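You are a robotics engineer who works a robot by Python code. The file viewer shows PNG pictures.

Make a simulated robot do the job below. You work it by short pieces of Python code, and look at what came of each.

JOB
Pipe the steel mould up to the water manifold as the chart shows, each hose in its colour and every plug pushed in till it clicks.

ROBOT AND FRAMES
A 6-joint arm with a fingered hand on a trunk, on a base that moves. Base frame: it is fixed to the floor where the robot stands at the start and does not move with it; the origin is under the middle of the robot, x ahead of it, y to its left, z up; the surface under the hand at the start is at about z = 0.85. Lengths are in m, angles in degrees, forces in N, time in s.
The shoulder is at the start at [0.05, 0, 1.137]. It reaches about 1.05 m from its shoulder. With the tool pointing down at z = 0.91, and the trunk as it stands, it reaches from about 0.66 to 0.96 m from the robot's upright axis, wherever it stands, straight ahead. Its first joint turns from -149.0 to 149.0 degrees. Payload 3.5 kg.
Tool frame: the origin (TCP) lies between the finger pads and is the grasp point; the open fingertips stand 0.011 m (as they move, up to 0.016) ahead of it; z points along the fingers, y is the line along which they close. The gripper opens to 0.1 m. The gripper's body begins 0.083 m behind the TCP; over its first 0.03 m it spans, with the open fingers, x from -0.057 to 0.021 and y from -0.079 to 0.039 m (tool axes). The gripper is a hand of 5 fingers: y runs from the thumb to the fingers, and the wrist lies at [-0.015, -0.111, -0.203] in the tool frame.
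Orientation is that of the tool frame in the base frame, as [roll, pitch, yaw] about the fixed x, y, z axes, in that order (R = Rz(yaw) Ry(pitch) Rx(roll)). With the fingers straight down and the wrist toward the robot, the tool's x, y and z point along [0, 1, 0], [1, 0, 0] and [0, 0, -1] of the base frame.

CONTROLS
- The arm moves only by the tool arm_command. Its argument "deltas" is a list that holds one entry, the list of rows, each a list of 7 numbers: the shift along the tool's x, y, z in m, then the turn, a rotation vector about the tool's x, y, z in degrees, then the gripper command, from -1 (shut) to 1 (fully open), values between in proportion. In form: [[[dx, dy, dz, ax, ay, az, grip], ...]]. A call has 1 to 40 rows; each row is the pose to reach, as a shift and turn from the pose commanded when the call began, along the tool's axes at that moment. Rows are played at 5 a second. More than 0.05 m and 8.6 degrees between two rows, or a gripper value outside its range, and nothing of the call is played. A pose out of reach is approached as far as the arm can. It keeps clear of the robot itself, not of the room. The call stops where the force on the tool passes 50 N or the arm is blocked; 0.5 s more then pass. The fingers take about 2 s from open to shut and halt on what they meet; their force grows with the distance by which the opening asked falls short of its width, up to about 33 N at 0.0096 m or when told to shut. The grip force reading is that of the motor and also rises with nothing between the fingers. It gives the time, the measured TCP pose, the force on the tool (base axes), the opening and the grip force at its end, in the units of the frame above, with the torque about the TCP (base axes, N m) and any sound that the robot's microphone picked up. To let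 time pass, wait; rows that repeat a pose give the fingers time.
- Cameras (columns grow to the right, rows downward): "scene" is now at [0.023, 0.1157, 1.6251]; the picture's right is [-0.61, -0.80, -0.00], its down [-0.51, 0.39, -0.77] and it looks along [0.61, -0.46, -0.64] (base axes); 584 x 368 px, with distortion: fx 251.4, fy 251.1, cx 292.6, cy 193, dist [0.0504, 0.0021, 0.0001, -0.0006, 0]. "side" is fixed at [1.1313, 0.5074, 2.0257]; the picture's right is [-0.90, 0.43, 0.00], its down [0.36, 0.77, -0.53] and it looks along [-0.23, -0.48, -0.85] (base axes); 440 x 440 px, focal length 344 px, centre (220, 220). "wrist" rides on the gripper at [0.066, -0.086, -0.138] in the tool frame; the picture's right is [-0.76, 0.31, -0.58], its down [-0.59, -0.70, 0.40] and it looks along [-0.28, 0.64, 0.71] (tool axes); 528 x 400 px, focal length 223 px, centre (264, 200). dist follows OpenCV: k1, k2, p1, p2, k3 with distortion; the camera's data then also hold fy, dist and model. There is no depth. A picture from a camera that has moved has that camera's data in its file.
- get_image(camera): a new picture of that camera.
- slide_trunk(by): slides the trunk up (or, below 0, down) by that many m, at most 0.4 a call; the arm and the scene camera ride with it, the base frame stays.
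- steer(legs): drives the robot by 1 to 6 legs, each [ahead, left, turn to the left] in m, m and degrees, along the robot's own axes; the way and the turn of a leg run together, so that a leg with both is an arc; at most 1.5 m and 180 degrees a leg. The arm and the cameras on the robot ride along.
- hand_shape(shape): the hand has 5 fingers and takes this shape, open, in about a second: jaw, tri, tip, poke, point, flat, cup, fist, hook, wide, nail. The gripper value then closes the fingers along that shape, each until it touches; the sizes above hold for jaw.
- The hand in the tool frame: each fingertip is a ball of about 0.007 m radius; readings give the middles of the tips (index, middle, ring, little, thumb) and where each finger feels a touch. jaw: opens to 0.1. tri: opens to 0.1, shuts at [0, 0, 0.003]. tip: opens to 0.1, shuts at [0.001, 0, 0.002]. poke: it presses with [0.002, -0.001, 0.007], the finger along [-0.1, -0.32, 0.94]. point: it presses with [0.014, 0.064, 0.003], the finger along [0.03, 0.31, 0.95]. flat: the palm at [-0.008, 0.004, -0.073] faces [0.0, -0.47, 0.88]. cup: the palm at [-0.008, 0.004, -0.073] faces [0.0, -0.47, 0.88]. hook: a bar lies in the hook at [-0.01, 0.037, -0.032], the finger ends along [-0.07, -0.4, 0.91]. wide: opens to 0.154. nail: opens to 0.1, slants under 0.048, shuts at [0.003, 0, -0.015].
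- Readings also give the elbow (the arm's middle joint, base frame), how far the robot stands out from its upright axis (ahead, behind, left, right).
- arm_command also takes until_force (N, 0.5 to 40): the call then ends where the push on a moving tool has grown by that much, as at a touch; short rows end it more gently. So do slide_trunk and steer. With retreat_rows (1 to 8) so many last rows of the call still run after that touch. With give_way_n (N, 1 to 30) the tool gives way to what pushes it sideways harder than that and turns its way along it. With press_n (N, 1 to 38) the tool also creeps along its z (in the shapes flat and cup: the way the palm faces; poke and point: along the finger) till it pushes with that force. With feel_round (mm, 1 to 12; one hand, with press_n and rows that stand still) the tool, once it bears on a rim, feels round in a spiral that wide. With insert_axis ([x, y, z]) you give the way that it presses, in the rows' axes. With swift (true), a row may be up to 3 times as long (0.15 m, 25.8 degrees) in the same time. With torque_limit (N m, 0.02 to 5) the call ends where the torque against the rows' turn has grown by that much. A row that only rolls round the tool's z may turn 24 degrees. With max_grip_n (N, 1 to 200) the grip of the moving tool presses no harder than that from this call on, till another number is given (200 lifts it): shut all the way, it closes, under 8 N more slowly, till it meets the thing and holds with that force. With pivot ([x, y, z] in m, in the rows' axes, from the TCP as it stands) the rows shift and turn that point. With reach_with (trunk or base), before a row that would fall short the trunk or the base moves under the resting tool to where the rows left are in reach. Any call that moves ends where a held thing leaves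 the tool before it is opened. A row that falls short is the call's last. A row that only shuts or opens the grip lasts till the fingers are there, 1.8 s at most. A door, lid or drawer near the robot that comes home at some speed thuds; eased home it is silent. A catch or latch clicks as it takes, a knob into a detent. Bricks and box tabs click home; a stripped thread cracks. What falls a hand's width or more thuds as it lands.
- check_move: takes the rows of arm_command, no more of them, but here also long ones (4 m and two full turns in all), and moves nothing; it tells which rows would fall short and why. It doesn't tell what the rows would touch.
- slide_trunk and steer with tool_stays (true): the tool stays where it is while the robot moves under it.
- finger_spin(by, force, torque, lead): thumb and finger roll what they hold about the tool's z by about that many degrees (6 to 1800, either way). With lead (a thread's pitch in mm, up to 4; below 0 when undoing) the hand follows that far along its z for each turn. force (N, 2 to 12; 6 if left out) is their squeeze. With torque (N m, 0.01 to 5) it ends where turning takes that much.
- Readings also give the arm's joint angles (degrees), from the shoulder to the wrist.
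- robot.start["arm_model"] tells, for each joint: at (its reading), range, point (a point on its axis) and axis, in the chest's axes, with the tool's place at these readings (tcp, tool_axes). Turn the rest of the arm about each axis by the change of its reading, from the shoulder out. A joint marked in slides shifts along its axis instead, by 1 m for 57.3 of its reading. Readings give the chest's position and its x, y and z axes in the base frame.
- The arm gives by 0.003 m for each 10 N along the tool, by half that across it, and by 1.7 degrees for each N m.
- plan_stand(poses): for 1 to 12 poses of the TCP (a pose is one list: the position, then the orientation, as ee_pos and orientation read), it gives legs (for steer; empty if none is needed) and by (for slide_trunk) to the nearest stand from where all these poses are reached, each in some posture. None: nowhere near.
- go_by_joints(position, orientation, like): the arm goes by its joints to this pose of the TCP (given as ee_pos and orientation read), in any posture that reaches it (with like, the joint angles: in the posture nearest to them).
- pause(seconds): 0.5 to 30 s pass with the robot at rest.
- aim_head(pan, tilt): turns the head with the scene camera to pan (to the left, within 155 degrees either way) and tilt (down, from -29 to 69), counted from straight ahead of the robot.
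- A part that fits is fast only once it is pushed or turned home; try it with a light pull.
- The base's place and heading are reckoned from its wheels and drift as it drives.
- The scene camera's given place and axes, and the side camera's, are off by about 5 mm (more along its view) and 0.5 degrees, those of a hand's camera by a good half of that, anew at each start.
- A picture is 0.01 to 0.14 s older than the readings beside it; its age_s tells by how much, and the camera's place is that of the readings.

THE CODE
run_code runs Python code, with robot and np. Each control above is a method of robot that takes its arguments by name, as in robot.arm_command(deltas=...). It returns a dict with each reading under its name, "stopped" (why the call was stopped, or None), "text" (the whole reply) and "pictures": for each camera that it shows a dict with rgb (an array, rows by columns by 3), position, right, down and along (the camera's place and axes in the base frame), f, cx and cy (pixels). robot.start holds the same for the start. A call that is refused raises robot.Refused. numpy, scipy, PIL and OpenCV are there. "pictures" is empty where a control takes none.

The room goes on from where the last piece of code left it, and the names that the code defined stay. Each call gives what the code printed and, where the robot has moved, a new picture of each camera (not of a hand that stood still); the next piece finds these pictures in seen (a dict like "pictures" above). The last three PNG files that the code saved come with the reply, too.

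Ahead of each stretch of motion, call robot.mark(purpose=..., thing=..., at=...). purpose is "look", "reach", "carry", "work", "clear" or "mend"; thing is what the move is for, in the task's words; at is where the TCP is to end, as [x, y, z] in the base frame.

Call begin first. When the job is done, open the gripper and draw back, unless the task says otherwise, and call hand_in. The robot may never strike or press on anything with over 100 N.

Request:
begin()

```text
The code runs in /workdir/runs/start0.
clock: 0.0
ee_pos: [0.4838, -0.5766, 1.2585]
orientation: [179.9, 0.0, 89.9]
force: [-1.1, 0.0, 0.4]
torque: [0.03, -0.03, 0.0]
opening: 0.0999
gripper_force: 0.1
shape: jaw
fingertips: [[0.0055, 0.0559, -0.0008], [-0.0104, 0.0571, 0.0042], [-0.0276, 0.0565, -0.0005], [-0.043, 0.0531, -0.0208], [0.0003, -0.0579, 0.003]]
joint angles: [61.2, 115.7, 0.0, 15.4, 32.0, -94.9, -52.4]
elbow: [0.3297, -0.515, 1.4196]
trunk travel left (down, up): [-0.632, 0.078]
robot x, y, heading: [-0.0004, 0.0024, 0.1]
stands out: [0.555, 0.31, 0.31, 0.644]
chest position: [-0.0016, -0.0013, 1.1366]
chest axes: [[1.0, 0.0, 0.0011], [0.0, 1.0, 0.0006], [-0.0011, -0.0006, 1.0]]
head pan, tilt: [-37.3, 39.9]
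at 0 s; pictures: scene, wrist, side
```

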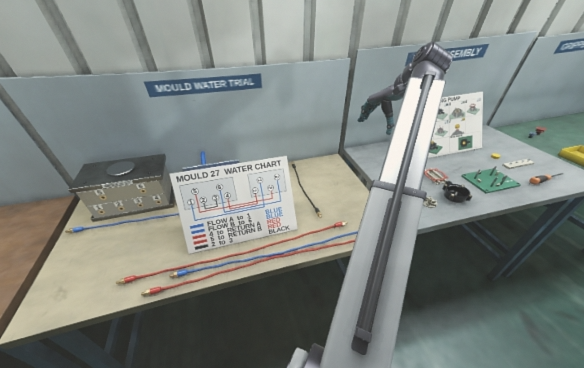

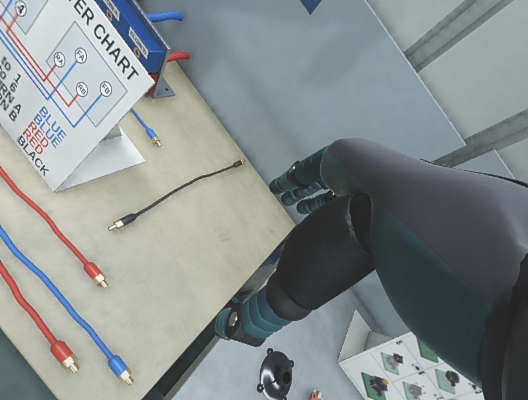

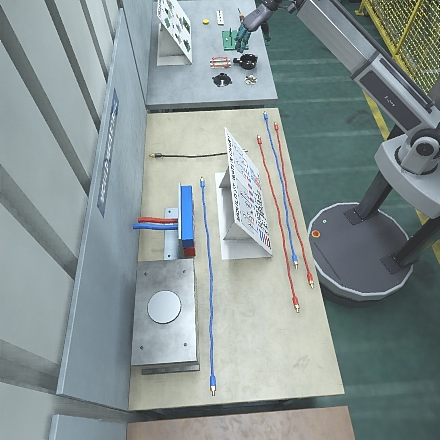

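```python
import numpy as np, cv2, json
from PIL import Image
print(robot.start.keys())
for k,v in robot.start.items():
    if k not in('pictures','text'): print(k,v)
P=robot.start['pictures']
for c in P:
    print(c,{k:(v if k!='rgb' else v.shape) for k,v in P[c].items()})
def crop(pic,box,s,name):
    im=Image.fromarray(pic['rgb']).crop(box); im=im.resize((im.width*s,im.height*s),Image.BICUBIC); im.save(name)
crop(P['scene'],(160,140,310,270),8,'a.png')
crop(P['scene'],(50,140,200,250),8,'b.png')
crop(P['side'],(110,90,350,420),4,'c.png')
```

```text
dict_keys(['stopped', 'text', 'clock', 'ee_pos', 'orientation', 'force', 'torque', 'opening', 'gripper_force', 'shape', 'fingertips', 'joint angles', 'elbow', 'trunk travel left (down, up)', 'robot x, y, heading', 'stands out', 'chest position', 'chest axes', 'head pan, tilt', 'pictures', 'arm_model'])
stopped None
clock 0.0
ee_pos [0.4838, -0.5766, 1.2585]
orientation [179.9, 0.0, 89.9]
force [-1.1, 0.0, 0.4]
torque [0.03, -0.03, 0.0]
opening 0.0999
gripper_force 0.1
shape jaw
fingertips [[0.0055, 0.0559, -0.0008], [-0.0104, 0.0571, 0.0042], [-0.0276, 0.0565, -0.0005], [-0.043, 0.0531, -0.0208], [0.0003, -0.0579, 0.003]]
joint angles [61.2, 115.7, 0.0, 15.4, 32.0, -94.9, -52.4]
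elbow [0.3297, -0.515, 1.4196]
trunk travel left (down, up) [-0.632, 0.078]
robot x, y, heading [-0.0004, 0.0024, 0.1]
stands out [0.555, 0.31, 0.31, 0.644]
chest position [-0.0016, -0.0013, 1.1366]
chest axes [[1.0, 0.0, 0.0011], [0.0, 1.0, 0.0006], [-0.0011, -0.0006, 1.0]]
head pan, tilt [-37.3, 39.9]
arm_model {'at': [61.25, 115.75, 0.0, 15.4, 31.97, -94.94, -52.43], 'range': [[-147.0, 147.0], [38.0, 138.0], [0.0, 0.0], [0.0, 19.0], [-164.0, 164.0], [-115.0, 115.0], [-172.0, 172.0]], 'point': [[0.0511, 0.0007, -0.1298], [0.0512, 0.0007, 0.0002], [0.2074, -0.2834, 0.1567], [0.3326, -0.5113, 0.2821], [0.3326, -0.5113, 0.2821], [0.376, -0.5903, 0.3255], [0.4151, -0.5903, 0.2736]], 'axis': [[-0.0011, -0.0006, -1.0], [-0.8767, -0.481, 0.0013], [0.0, 0.0, 0.0], [0.4338, -0.7894, 0.4345], [0.4338, -0.7894, 0.4345], [-0.6335, -0.6101, -0.4759], [0.6009, -0.0006, -0.7993]], 'slides': [False, False, False, True, False, False, False], 'tcp': [0.487, -0.5754, 0.1225], 'tool_axes': [[0.0, 1.0, -0.0007], [1.0, 0.0, -0.0011], [-0.0011, -0.0007, -1.0]]}
scene {'position': array([0.023 , 0.1157, 1.6251]), 'right': array([-0.6064, -0.7952, -0.0012]), 'down': array([-0.5092,  0.3894, -0.7675]), 'along': array([ 0.6108, -0.4648, -0.6411]), 'f': 251.4, 'cx': 292.6, 'cy': 193.0, 'fy': 251.1, 'dist': array([ 0.0504,  0.0021,  0.0001, -0.0006,  0.    ]), 'model': 'radial', 'age_s': 0.028, 'rgb': (368, 584, 3)}
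wrist {'position': array([ 0.3973, -0.5099,  1.3991]), 'right': array([ 0.3059, -0.7583,  0.5757]), 'down': array([-0.7038, -0.5873, -0.3997]), 'along': array([ 0.6412, -0.2829, -0.7133]), 'f': 223.1, 'cx': 264.0, 'cy': 200.0, 'age_s': 0.027, 'rgb': (400, 528, 3)}
side {'position': array([1.1313, 0.5074, 2.0257]), 'right': array([-0.9043,  0.4269,  0.    ]), 'down': array([ 0.3618,  0.7663, -0.5309]), 'along': array([-0.2266, -0.4801, -0.8474]), 'f': 343.7, 'cx': 220.0, 'cy': 220.0, 'age_s': 0.043, 'rgb': (440, 440, 3)}
at 0 s; pictures: a.png, b.png, c.png
```

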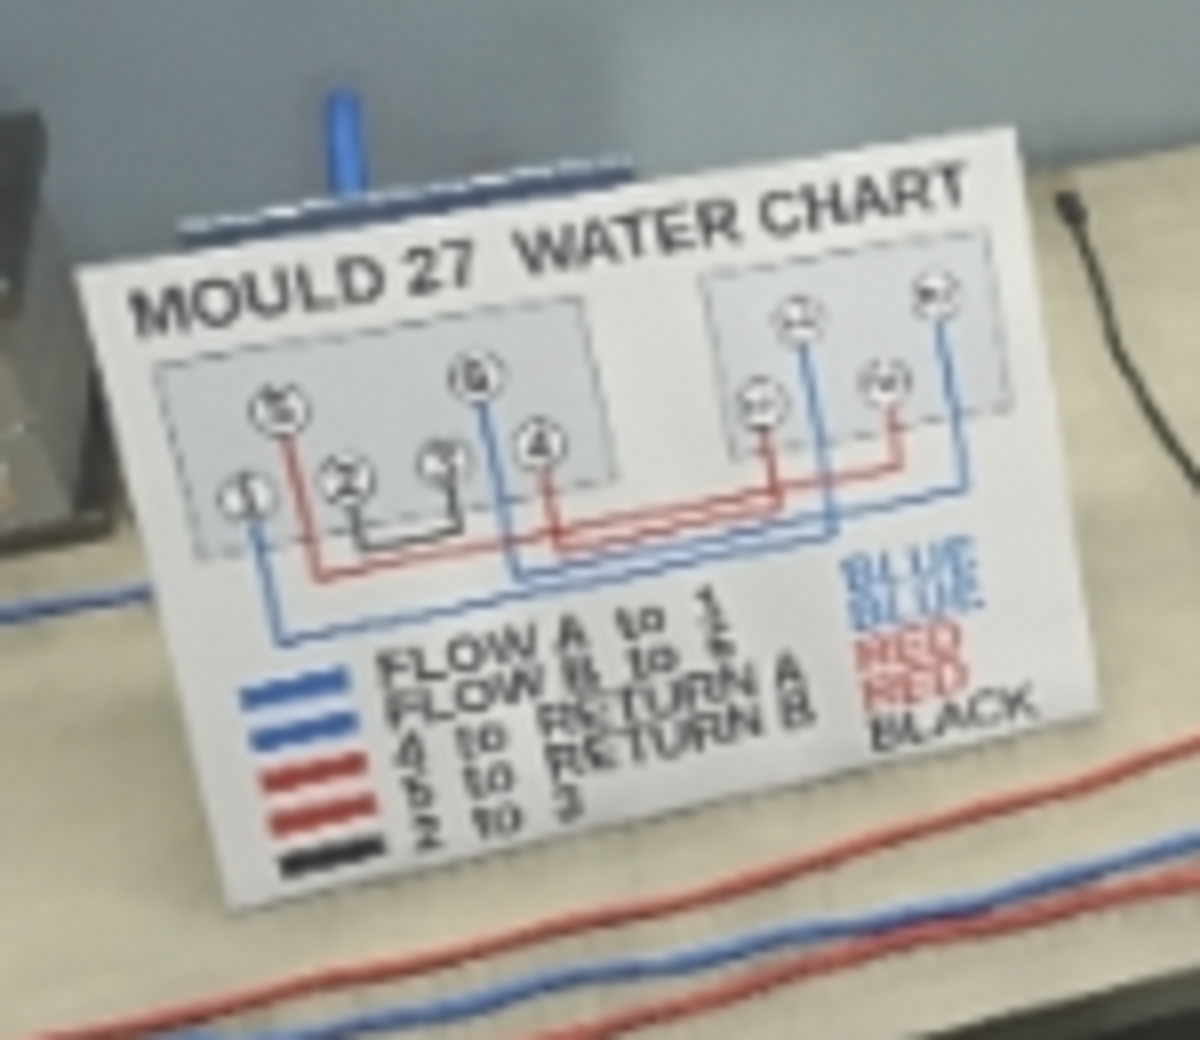

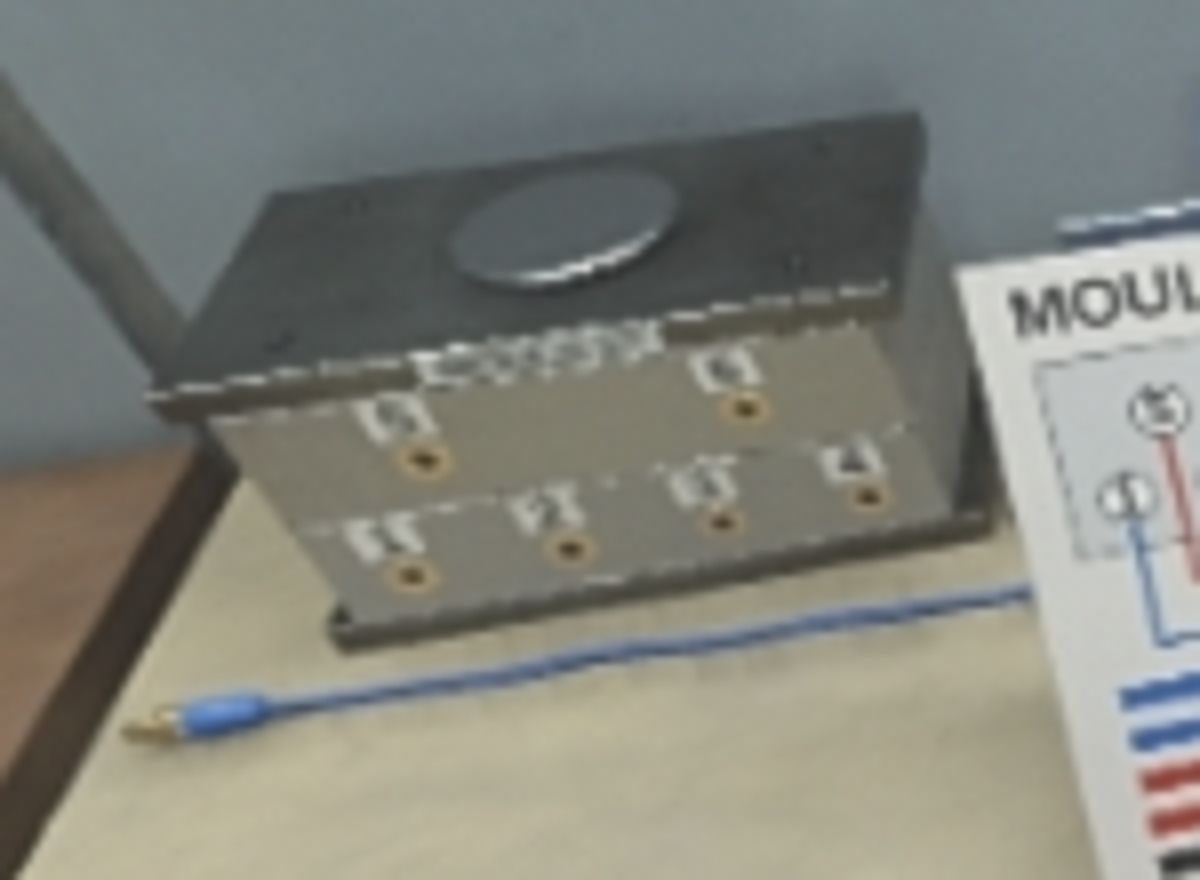

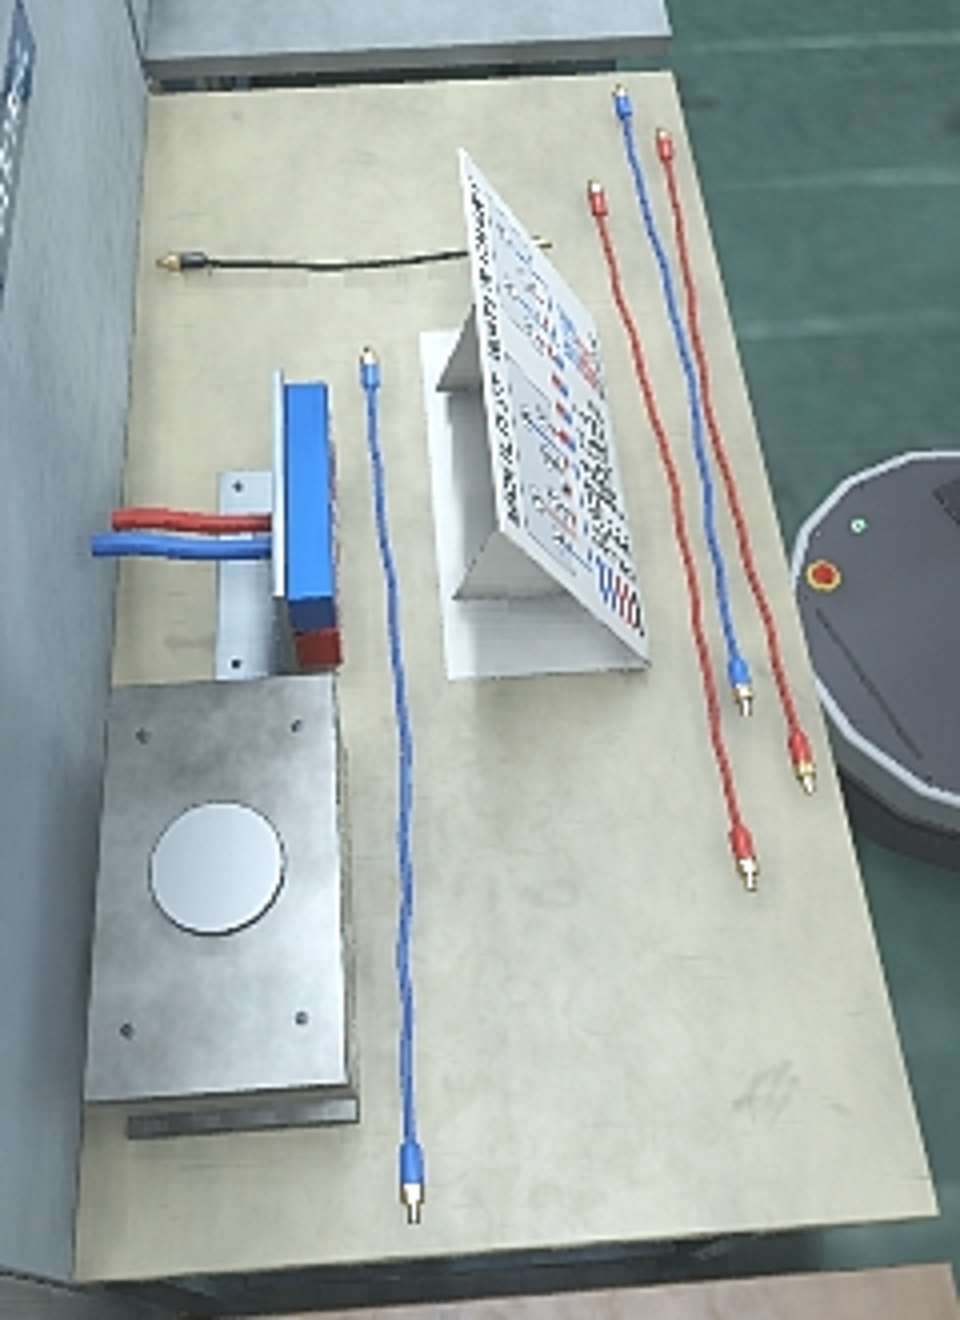

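```python
from scipy.spatial.transform import Rotation as Rot
from scipy.optimize import least_squares
np.set_printoptions(precision=4,suppress=True)
def ray(pic,u,v):
    fx=pic['f'];fy=pic.get('fy',fx)
    if 'dist' in pic:
        K=np.array([[fx,0,pic['cx']],[0,fy,pic['cy']],[0,0,1.]])
        x,y=cv2.undistortPoints(np.array([[[u,v]]],float),K,np.array(pic['dist'],float))[0,0]
    else: x,y=(u-pic['cx'])/fx,(v-pic['cy'])/fy
    d=x*np.array(pic['right'])+y*np.array(pic['down'])+np.array(pic['along'])
    return np.array(pic['position'],float),d/np.linalg.norm(d)
def proj(pic,p):
    q=np.asarray(p,float)-pic['position']; z=q@pic['along']; x=q@pic['right']/z; y=q@pic['down']/z
    fx=pic['f'];fy=pic.get('fy',fx)
    if 'dist' in pic:
        k1,k2,p1,p2,k3=pic['dist']; r2=x*x+y*y; s=1+k1*r2+k2*r2*r2+k3*r2**3
        x,y=x*s+2*p1*x*y+p2*(r2+2*x*x), y*s+p1*(r2+2*y*y)+2*p2*x*y
    return np.array([fx*x+pic['cx'],fy*y+pic['cy']]).T
def onz(pic,u,v,z):
    o,d=ray(pic,u,v); return o+d*(z-o[2])/d[2]
def onplane(pic,u,v,p0,n):
    o,d=ray(pic,u,v); return o+d*((np.array(p0)-o)@n)/(d@n)
def tri(obs):
    A=np.zeros((3,3));b=np.zeros(3)
    rs=[ray(*o) for o in obs]
    for o,d in rs:
        M=np.eye(3)-np.outer(d,d);A+=M;b+=M@o
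    p=np.linalg.solve(A,b)
    return p,[round(float(np.linalg.norm(np.cross(p-o,d))),4) for o,d in rs]
S0=P['scene'];D0=P['side'];W0=P['wrist']
crop(S0,(100,190,370,310),5,'a.png')
crop(W0,(0,0,264,400),4,'b.png')
crop(S0,(0,130,380,368),3,'c.png')
```

```text
at 0 s; pictures: a.png, b.png, c.png
```

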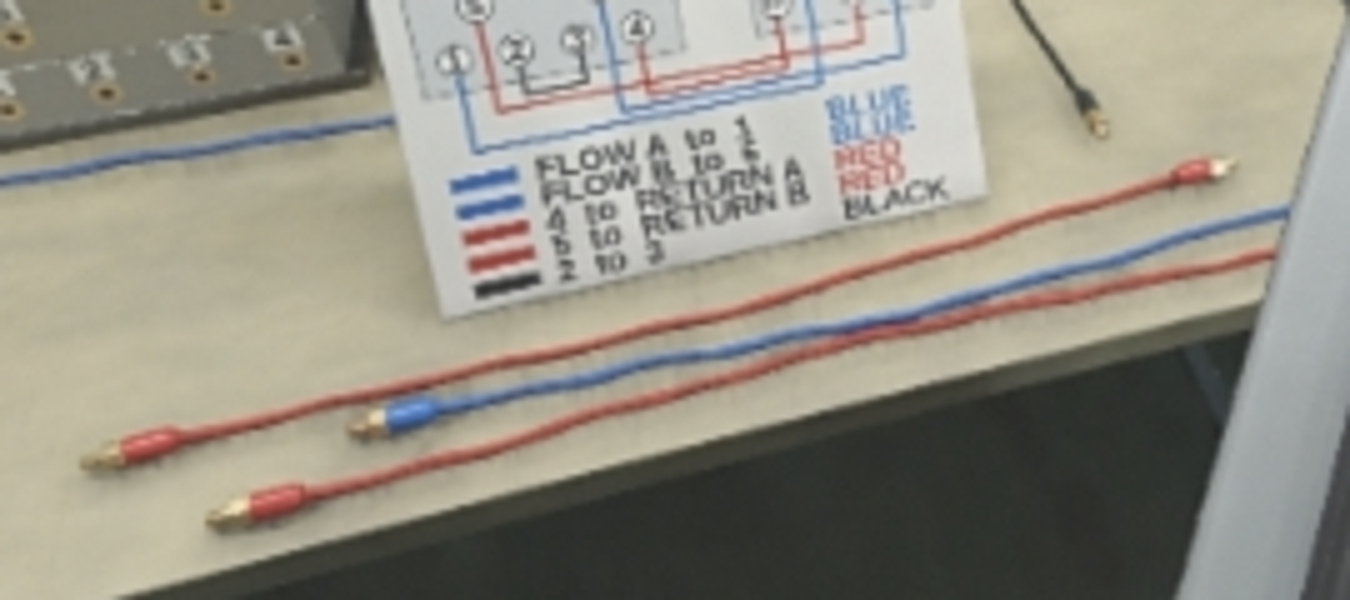

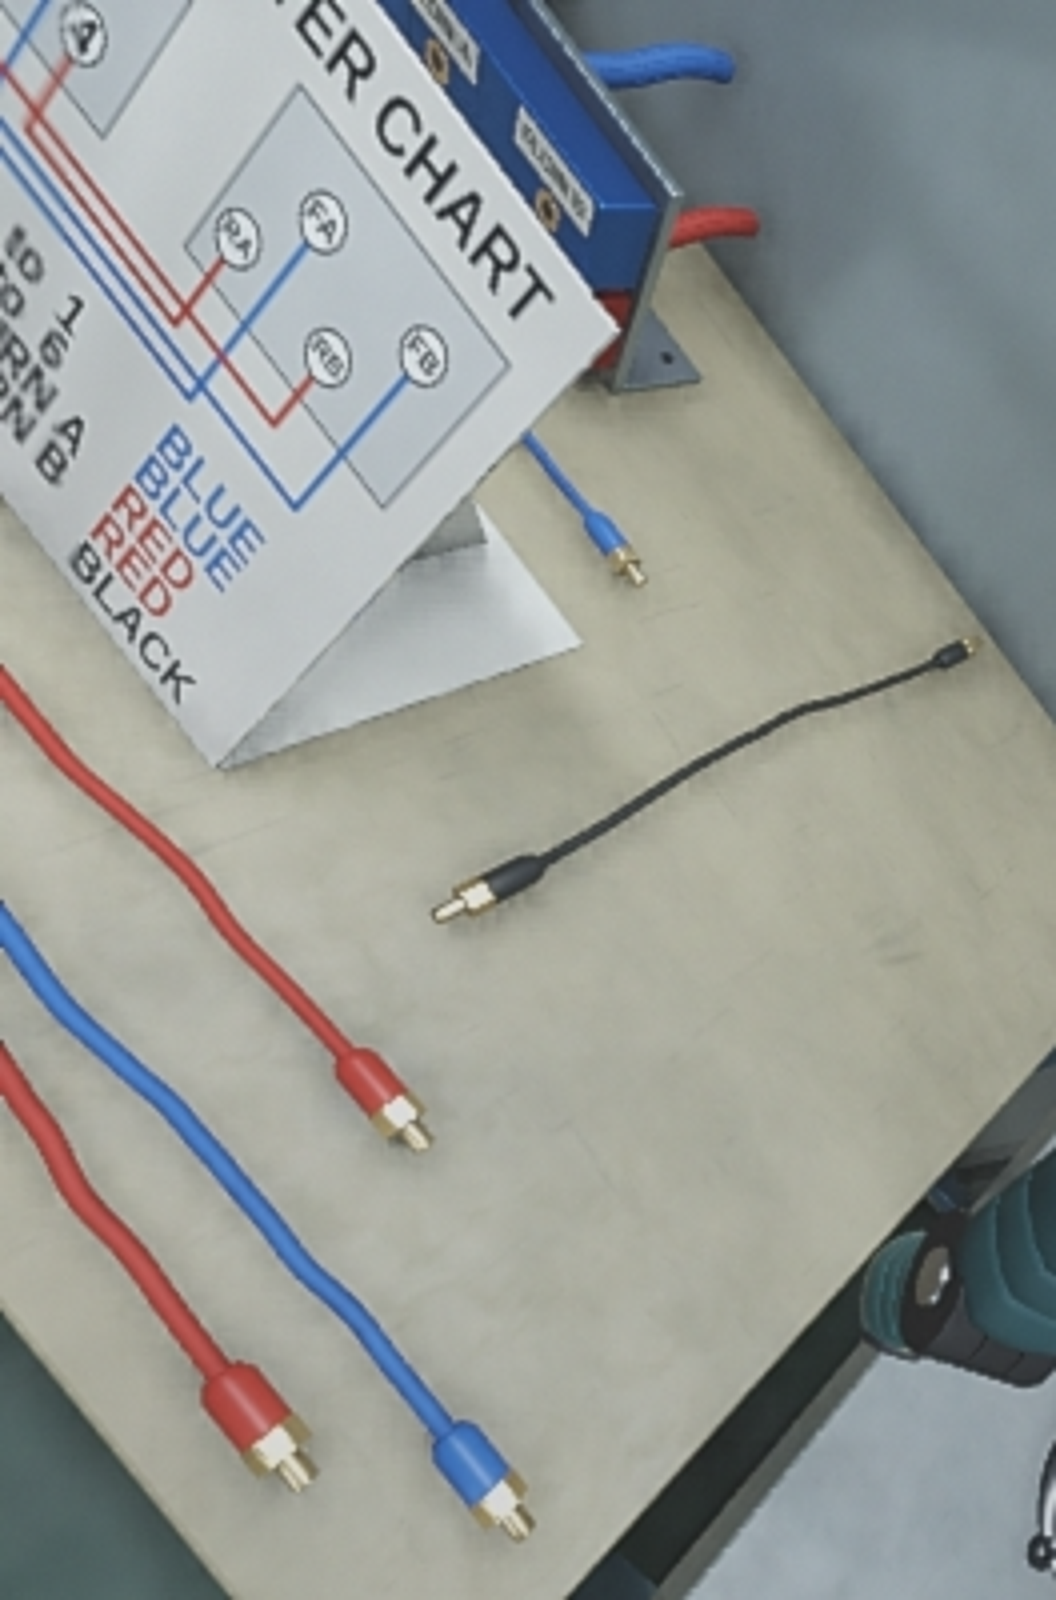

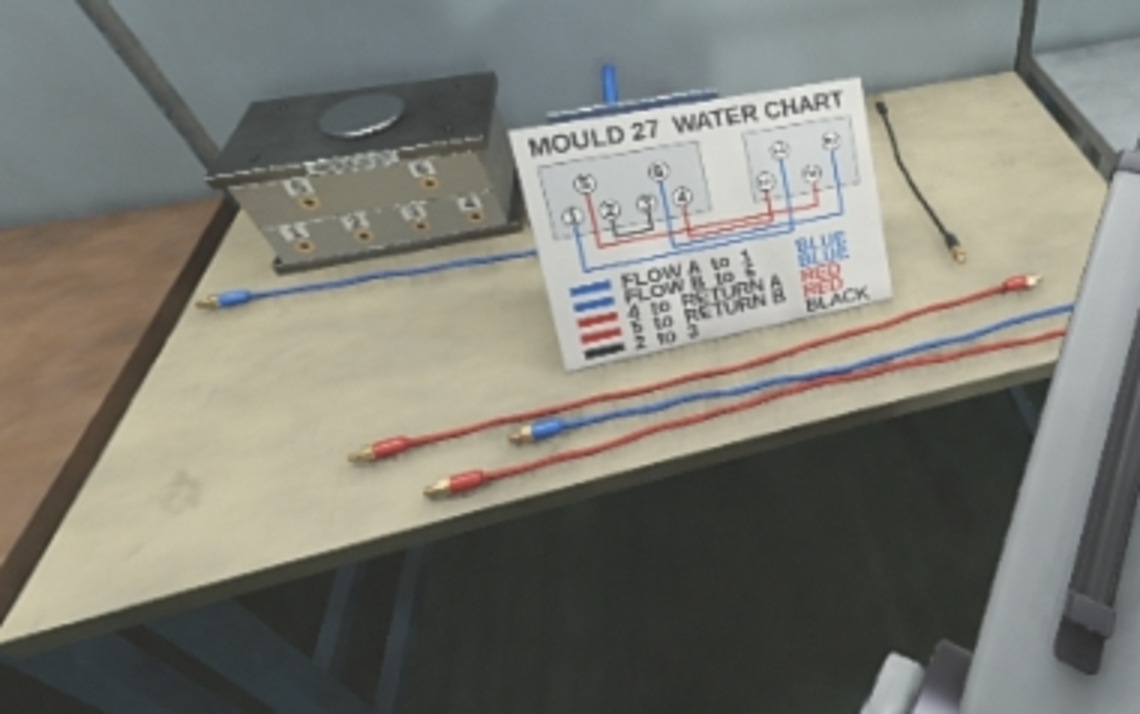

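```python
# helper: crop pixel -> image pixel
def cp(box,s): return lambda x,y:(box[0]+x/s-0.5,box[1]+y/s-0.5)
sa=cp((100,190),5); sb=cp((50,140),8); sc=cp((0,130),3); sch=cp((160,140),8); dc=cp((110,90),4); wb=cp((0,0),4)
def T(name,*obs):
    p,e=tri([(o[0],*o[1]) for o in obs]); print(name,p,e); return p
T('red1 L tip',(S0,sa(82,466)),(D0,dc(753,888)))
T('red2 L tip',(S0,sa(207,521)),(D0,dc(811,792)))
T('blue2 L tip',(S0,sa(349,429)),(D0,dc(746,713)))
T('blue1 L tip',(S0,sb(125,734)),(D0,dc(414,1221)))
T('red1 R tip',(S0,sa(1237,162)),(D0,dc(594,180)),(W0,wb(426,1148)))
T('blue2 R tip',(D0,dc(619,85)),(W0,wb(526,1536)))
T('red2 R tip',(D0,dc(661,128)),(W0,wb(304,1486)))
T('blue1 R tip',(D0,dc(366,347)),(W0,wb(643,583)))
T('black near tip',(S0,sa(1103,136)),(D0,dc(551,244)),(W0,wb(434,917)))
T('black far tip',(D0,dc(157,263)),(W0,wb(981,640)))
T('chart TL',(S0,sch(77,268)),(D0,dc(502,528)))
T('chart TR',(S0,sch(1013,127)),(D0,dc(461,149)),(W0,wb(620,330)))
T('chart BL',(S0,sch(229,912)),(D0,dc(648,665)))
T('chart BR',(S0,sch(1100,715)),(W0,wb(218,768)))
T('chart base back R',(D0,dc(420,333)),(W0,wb(582,645)))
print('chart base back L',onz(D0,*dc(449,680),0.85))
T('mould top FL',(S0,sb(148,398)),(D0,dc(348,1083)))
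T('mould top FR',(S0,sb(893,283)),(D0,dc(333,675)))
T('mould top BL',(S0,sb(272,193)),(D0,dc(85,1102)))
T('mould top BR',(S0,sb(920,113)),(D0,dc(108,686)))
T('mould base FL',(S0,sb(335,652)),(D0,dc(358,1122)))
T('manif plate top R',(S0,sch(632,162)),(D0,dc(279,371)),(W0,wb(678,193)))
T('manif plate top L',(S0,sch(181,222)),(D0,dc(279,596)))
T('blue bar top front R',(D0,dc(326,384)),(W0,wb(604,211)))
for n,uv in dict(FL=(938,1215),FR=(672,72),BR=(148,96),BL=(76,1280)).items(): print(n,onz(D0,*dc(*uv),0.85))
```

```text
red1 L tip [0.7372 0.2951 0.8612] [0.0009, 0.0009]
red2 L tip [0.6451 0.2428 0.8628] [0.0019, 0.0019]
blue2 L tip [0.6567 0.1541 0.8634] [0.001, 0.001]
blue1 L tip [1.106  0.4038 0.8586] [0.0, 0.0]
red1 R tip [ 0.4597 -0.4983  0.8704] [0.0016, 0.0013, 0.0008]
blue2 R tip [ 0.3519 -0.6298  0.8714] [0.0004, 0.0004]
red2 R tip [ 0.3425 -0.5425  0.87  ] [0.0003, 0.0003]
blue1 R tip [ 0.8007 -0.3825  0.8702] [0.0011, 0.0011]
black near tip [ 0.5504 -0.4319  0.868 ] [0.001, 0.001, 0.0001]
black far tip [ 0.9655 -0.5946  0.8706] [0.0001, 0.0001]
chart TL [0.8489 0.019  1.1184] [0.0007, 0.0007]
chart TR [ 0.6991 -0.3684  1.1217] [0.0026, 0.0012, 0.0025]
chart BL [0.7114 0.0727 0.8579] [0.0005, 0.0005]
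chart BR [ 0.5607 -0.3142  0.8621] [0.0013, 0.0013]
chart base back R [ 0.7377 -0.3827  0.8618] [0.0, 0.0]
chart base back L [0.8859 0.0028 0.85  ]
mould top FL [1.1154 0.3208 1.0216] [0.0011, 0.0011]
mould top FR [1.0049 0.0324 1.0248] [0.0015, 0.0015]
mould top BL [1.2819 0.257  1.0223] [0.0002, 0.0002]
mould top BR [ 1.1708 -0.0316  1.0238] [0.0024, 0.0024]
mould base FL [1.1166 0.3214 0.8544] [0.0004, 0.0004]
manif plate top R [ 0.9298 -0.2717  1.0252] [0.0047, 0.0005, 0.0046]
manif plate top L [ 1.0167 -0.0543  1.0211] [0.0003, 0.0003]
blue bar top front R [ 0.8937 -0.2518  1.011 ] [0.0015, 0.0015]
FL [0.7407 0.5709 0.85  ]
FR [ 0.2651 -0.6437  0.85  ]
BR [ 0.8811 -0.8851  0.85  ]
BL [1.3516 0.3308 0.85  ]
at 0 s; pictures: none, as the robot has not moved
```

```python
import time
crop(D0,(220,0,440,310),4,'a.png')
crop(S0,(340,30,480,210),6,'b.png')
crop(W0,(200,120,528,400),4,'c.png')
ang=np.radians(-21.2)
EA=np.array([np.cos(ang),np.sin(ang),0]);EB=np.array([-np.sin(ang),np.cos(ang),0]);EZ=np.array([0,0,1.])
RT=np.array([EA,EB,EZ]).T
def tb(p): return np.asarray(p)@RT
def bs(q): return np.asarray(q)@RT.T
for n,uv in dict(FA=wb(437,62),FB=wb(548,210)).items(): print(n,tb(onplane(W0,*uv,bs([0.924,0,0]),EA)))
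for n,uv in {1:(412,575),2:(570,549),3:(721,523),4:(868,497),5:(423,459),6:(745,409)}.items(): print(n,tb(onplane(S0,*sb(*uv),bs([0.93,0,0]),EA)))
print(robot.start['text'])
```

```text
FA [0.924  0.2384 0.9735]
FB [0.924  0.1284 0.9739]
1 [0.93   0.6564 0.891 ]
2 [0.93   0.5869 0.8905]
3 [0.93   0.5173 0.8907]
4 [0.93   0.4467 0.8914]
5 [0.93   0.6222 0.961 ]
6 [0.93   0.4818 0.9608]
clock: 0.0
ee_pos: [0.4838, -0.5766, 1.2585]
orientation: [179.9, 0.0, 89.9]
force: [-1.1, 0.0, 0.4]
torque: [0.03, -0.03, 0.0]
opening: 0.0999
gripper_force: 0.1
shape: jaw
fingertips: [[0.0055, 0.0559, -0.0008], [-0.0104, 0.0571, 0.0042], [-0.0276, 0.0565, -0.0005], [-0.043, 0.0531, -0.0208], [0.0003, -0.0579, 0.003]]
joint angles: [61.2, 115.7, 0.0, 15.4, 32.0, -94.9, -52.4]
elbow: [0.3297, -0.515, 1.4196]
trunk travel left (down, up): [-0.632, 0.078]
robot x, y, heading: [-0.0004, 0.0024, 0.1]
stands out: [0.555, 0.31, 0.31, 0.644]
chest position: [-0.0016, -0.0013, 1.1366]
chest axes: [[1.0, 0.0, 0.0011], [0.0, 1.0, 0.0006], [-0.0011, -0.0006, 1.0]]
head pan, tilt: [-37.3, 39.9]
at 0 s; pictures: a.png, b.png, c.png
```

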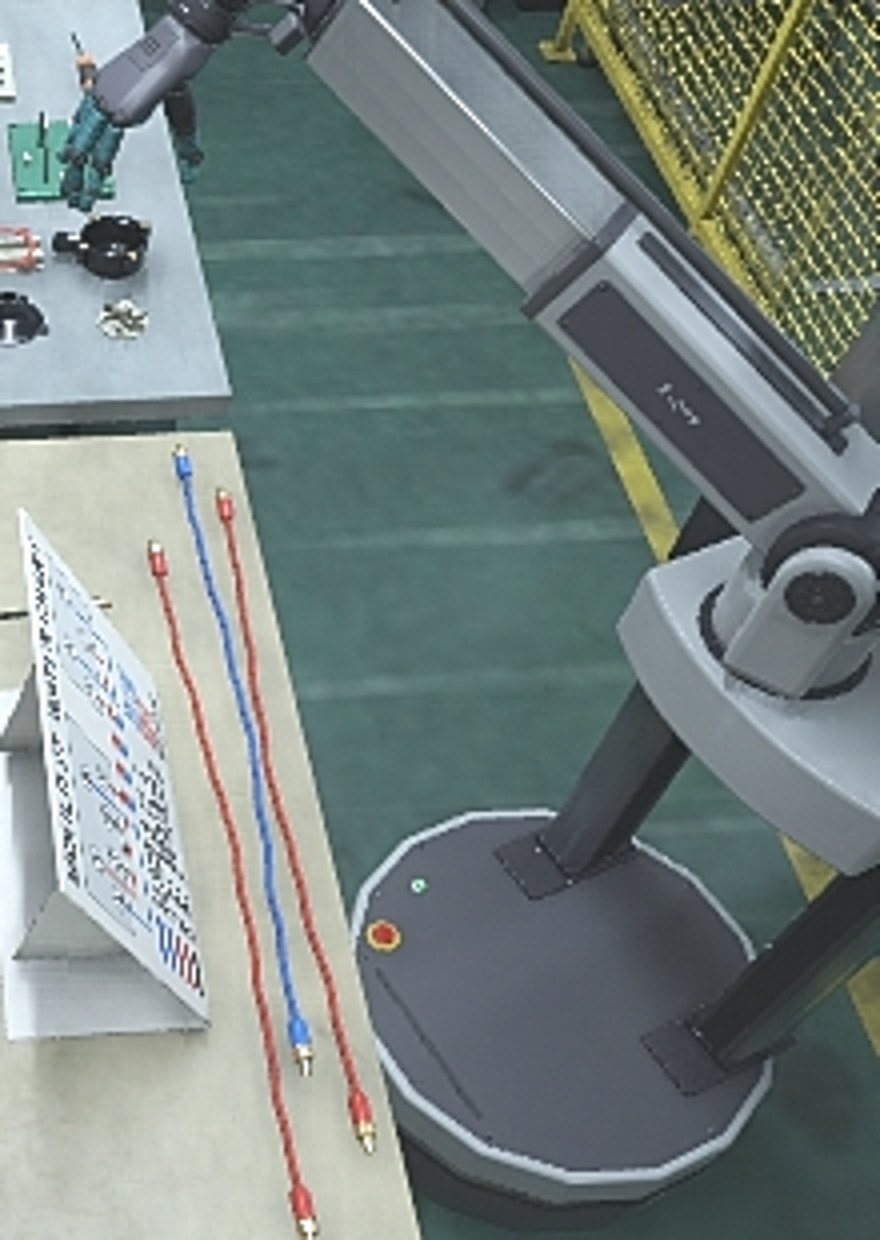

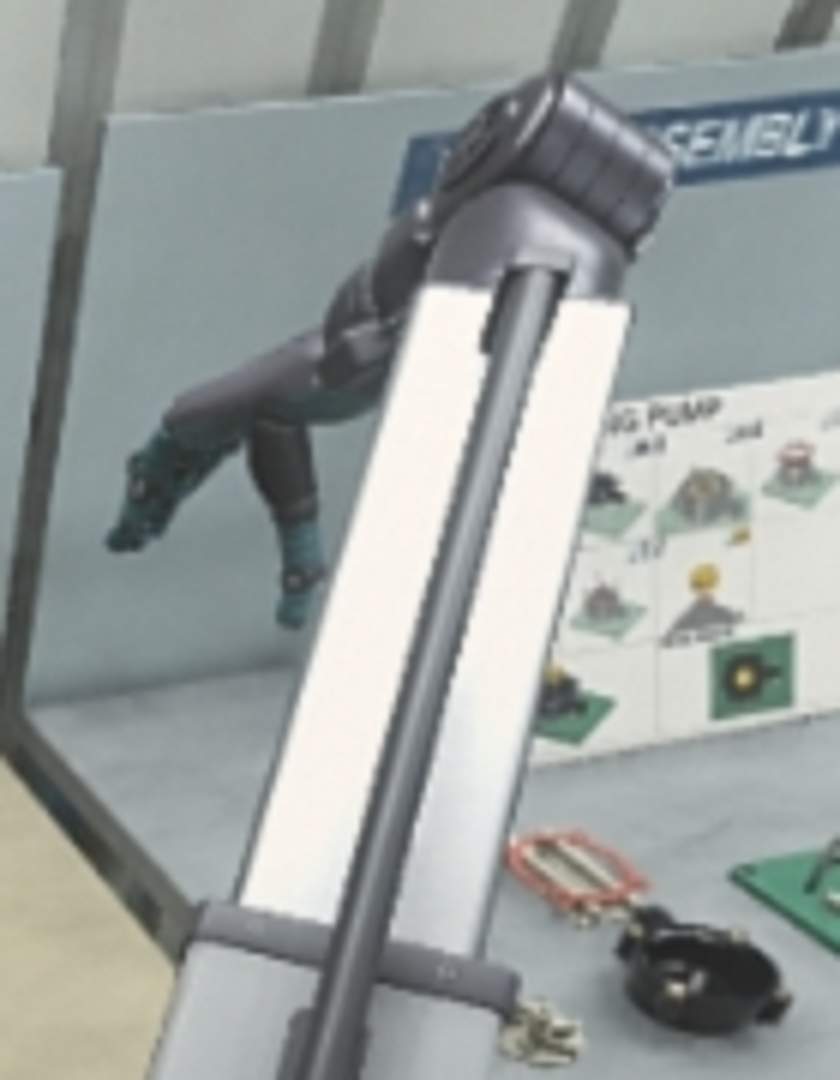

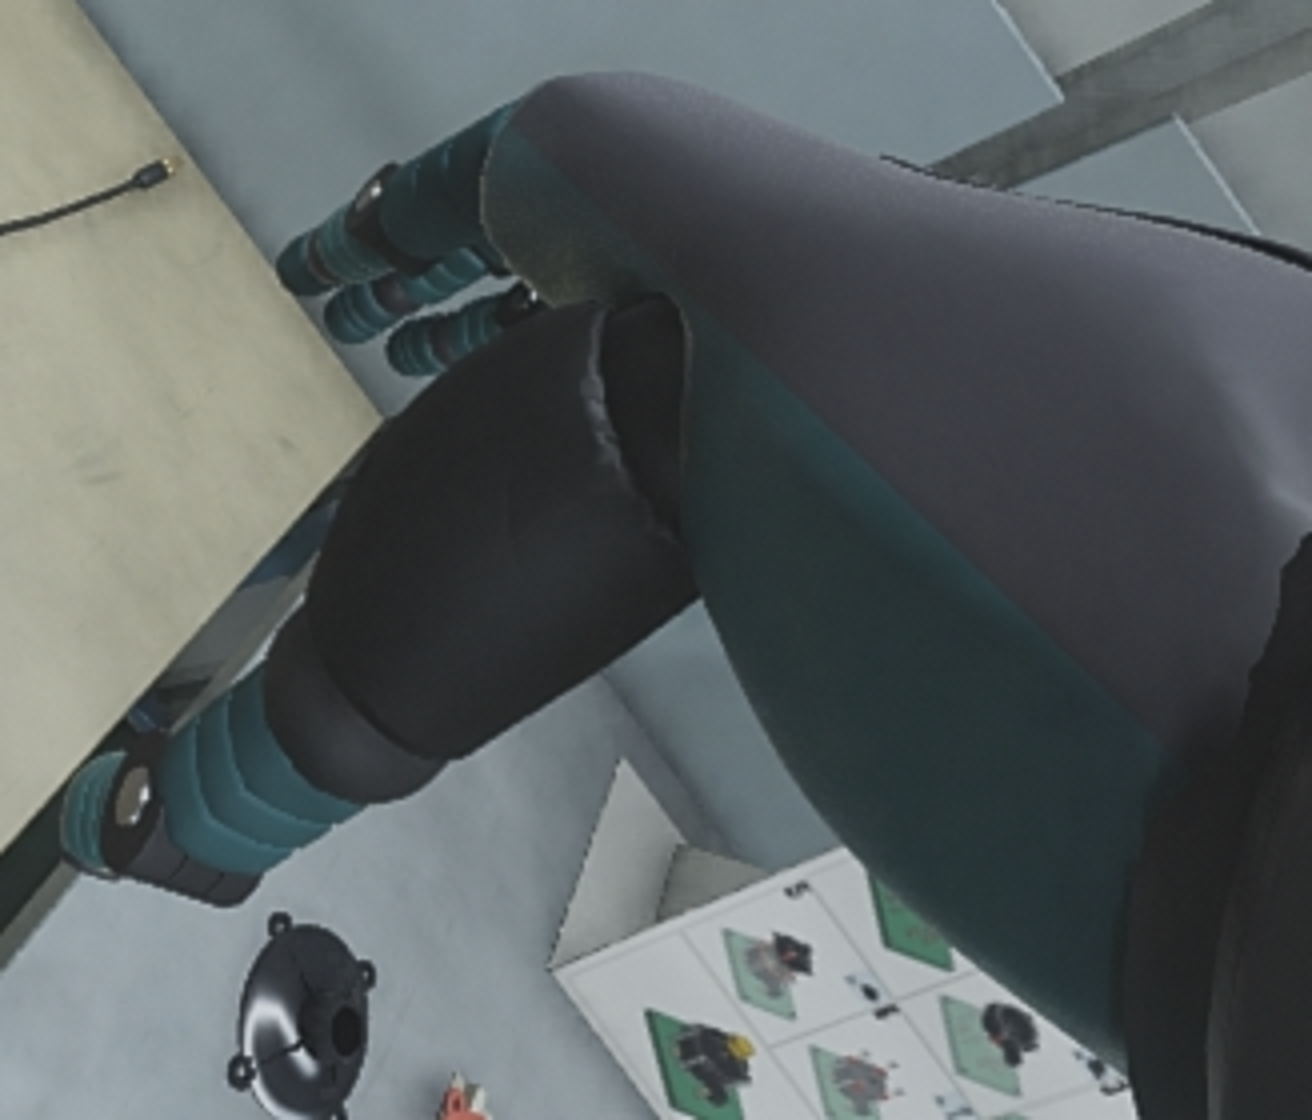

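```python
crop(W0,(40,330,145,395),12,'a.png')
crop(D0,(165,120,285,270),8,'b.png')
crop(W0,(95,150,250,240),8,'c.png')
```

```text
at 0 s; pictures: a.png, b.png, c.png
```

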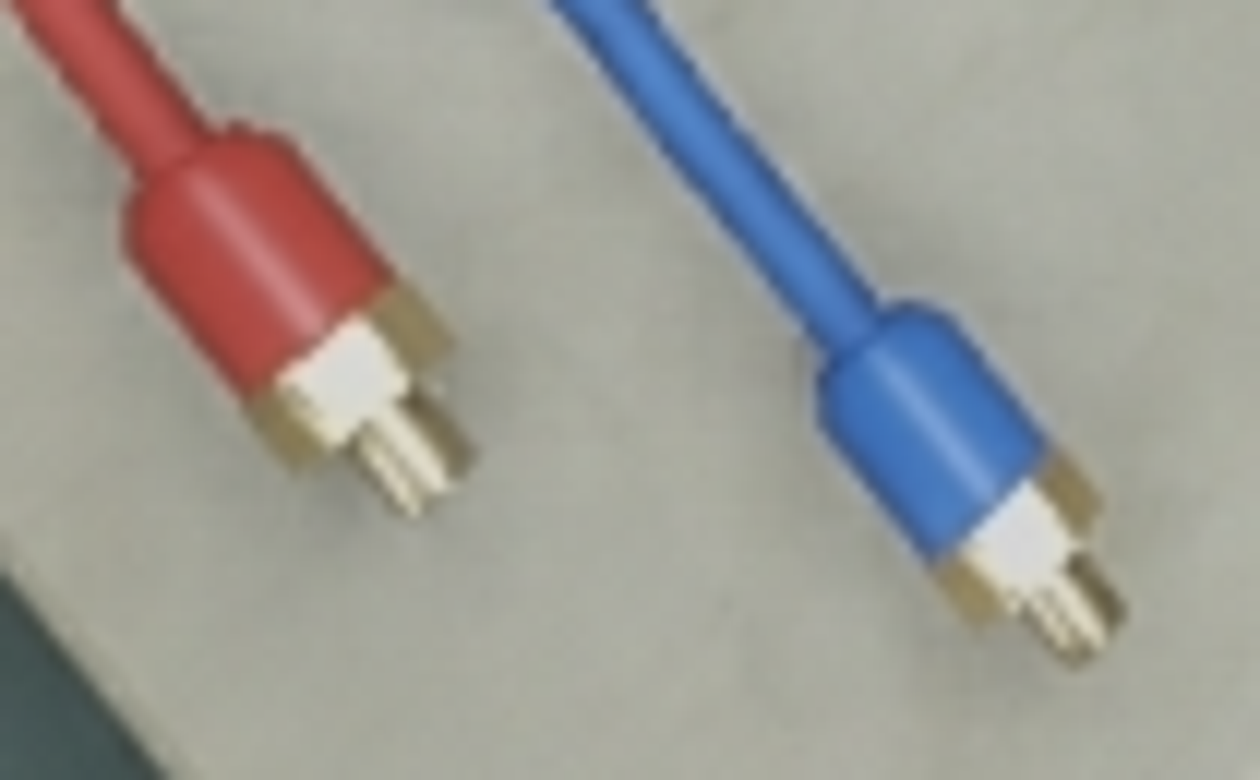

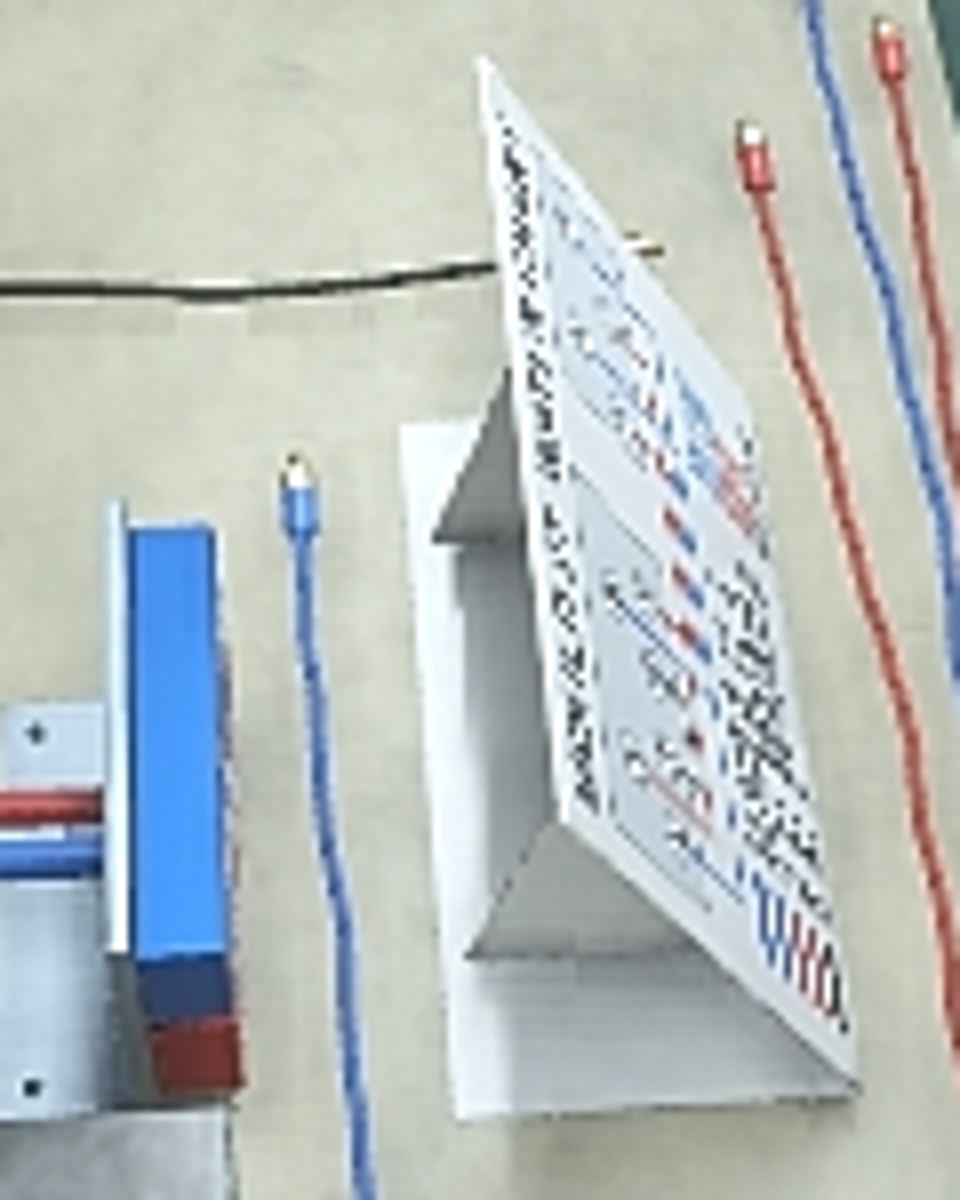

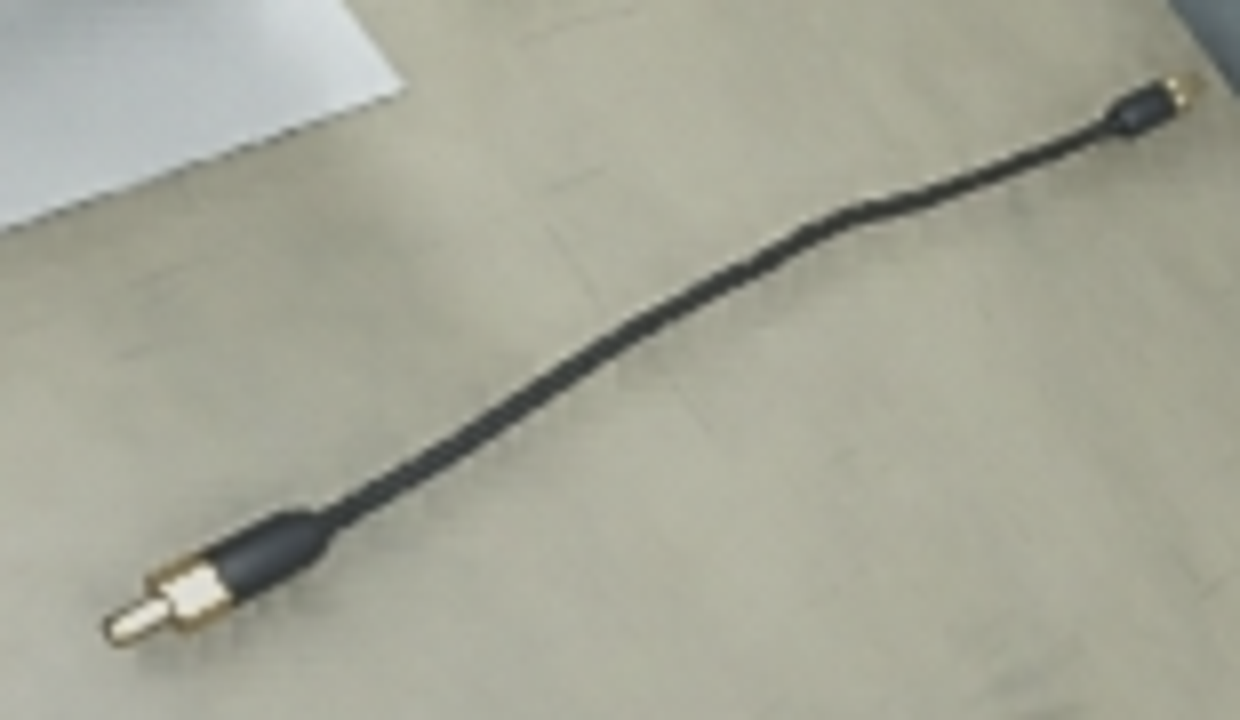

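```python
w1=cp((40,330),12); w2=cp((95,150),8); d2=cp((165,120),8)
zz=0.868
for n,uv in dict(rear=(172,162),slv_end=(322,345),hex_end=(380,412),tip=(440,492),sL=(190,325),sR=(345,215),hL=(70,100),hR=(150,65),tL=(385,485),tR=(455,435)).items(): print('red2',n,tb(onz(W0,*w1(*uv),zz)))
for n,uv in dict(rear=(325,522),slv_end=(218,578),hex_end=(165,607),tip=(108,634),s1=(252,526),s2=(282,582)).items(): print('black',n,tb(onz(W0,*w2(*uv),zz)))
for n,uv in dict(gL=(467,957),gR=(432,541),baseL=(459,1118),baseR=(400,427),fl=(858,1095)).items(): print(n,tb(onz(D0,*d2(*uv),0.860)))
print('gusset L up',tb(onplane(D0,*d2(562,822),bs([0,0.235,0]),EB)))
print('gusset R up',tb(onplane(D0,*d2(508,368),bs([0,0.0,0]),EB)))
print('gR wrist',tb(onz(W0,*wb(487,543),0.862)), tb(onplane(W0,*wb(470,497),bs([0,0.0,0]),EB)))
for n,uv in dict(TL=(224,952),TR=(213,527),blueBL=(229,1016),redTL=(237,1022),redBL=(243,1087)).items(): print(n,tb(onplane(D0,*d2(*uv),bs([0.924,0,0]),EA)),tb(onplane(D0,*d2(*uv),bs([0,0.31,0]),EB)))
# arm tube size from scene picture
sd=cp((340,30),6)
el=np.array(robot.start['elbow']); am=robot.start['arm_model']; ch=np.array(robot.start['chest position'])
axd=np.array(am['axis'][3]); side=np.array(am['axis'][1]); up=np.cross(side,axd); up*=np.sign(up[2])
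wr=np.array(am['point'][5])+ch
for h in (0.03,0.035,0.04):
    for n,uv in dict(l=(420,286),r=(630,305)).items():
        p=onplane(S0,*sd(*uv),el+h*up,up); print(h,n,(p-wr)@axd,(p-wr)@side)
de=cp((220,0),4)
for h in (0.03,0.035,0.04):
    for n,uv in dict(b1=(308,62),b2=(527,292),t1=(385,20),t2=(597,243)).items():
        p=onplane(D0,*de(*uv),el-h*side*np.sign(side@np.array([-1,-0.5,0])),side); print(h,n,(p-wr)@axd,(p-wr)@up)
```

```text
red2 rear [ 0.5157 -0.3262  0.868 ]
red2 slv_end [ 0.5159 -0.3572  0.868 ]
red2 hex_end [ 0.5162 -0.3689  0.868 ]
red2 tip [ 0.5159 -0.3821  0.868 ]
red2 sL [ 0.5082 -0.3446  0.868 ]
red2 sR [ 0.5247 -0.3455  0.868 ]
red2 hL [ 0.5122 -0.3118  0.868 ]
red2 hR [ 0.5195 -0.3141  0.868 ]
red2 tL [ 0.5126 -0.3768  0.868 ]
red2 tR [ 0.5201 -0.3777  0.868 ]
black rear [ 0.727  -0.2031  0.868 ]
black slv_end [ 0.6972 -0.2035  0.868 ]
black hex_end [ 0.6832 -0.204   0.868 ]
black tip [ 0.6693 -0.2035  0.868 ]
black s1 [ 0.7116 -0.1951  0.868 ]
black s2 [ 0.709  -0.2124  0.868 ]
gL [0.8146 0.2416 0.86  ]
gR [ 0.8141 -0.0115  0.86  ]
baseL [0.8248 0.3268 0.86  ]
baseR [ 0.8262 -0.0909  0.86  ]
fl [0.6371 0.3282 0.86  ]
gusset L up [0.7718 0.235  0.9687]
gusset R up [0.7774 0.     1.0086]
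gR wrist [ 0.8168 -0.0077  0.862 ] [0.8071 0.     0.8998]
TL [0.924  0.3132 1.0079] [0.9243 0.31   1.0023]
TR [0.924  0.0654 0.981 ] [0.9082 0.31   1.2938]
blueBL [0.924  0.3312 0.9841] [0.926  0.31   0.9441]
redTL [0.924  0.2976 0.9143] [0.9229 0.31   0.9379]
redBL [0.924  0.3126 0.8781] [0.9242 0.31   0.873 ]
0.03 l -0.09445710459329125 -0.03954603546755297
0.03 r -0.0947954298599969 0.033078091695950634
0.035 l -0.10039361729853781 -0.03946311990892834
0.035 r -0.10072826066846763 0.03237065972226861
0.04 l -0.10633013000378413 -0.03938020435030376
0.04 r -0.10666109147693804 0.03166322774858663
0.03 b1 -0.10816807771292027 -0.029966744903307637
0.03 b2 -0.38614570119878655 -0.03290103934005701
0.03 t1 -0.1408659375948882 0.04359963536518708
0.03 t2 -0.39619854347249567 0.04222015335272356
0.035 b1 -0.10896785712955749 -0.02653201245086908
0.035 b2 -0.38575120348405173 -0.029453700258716055
0.035 t1 -0.14152523697643418 0.04671830408382306
0.035 t2 -0.39576085566396024 0.04534474874919773
0.04 b1 -0.10976763654619422 -0.023097279998430517
0.04 b2 -0.38535670576931674 -0.026006361177374954
0.04 t1 -0.14218453635798 0.04983697280245898
0.04 t2 -0.3953231678554248 0.048469344145671896
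at 0 s; pictures: none, as the robot has not moved
```

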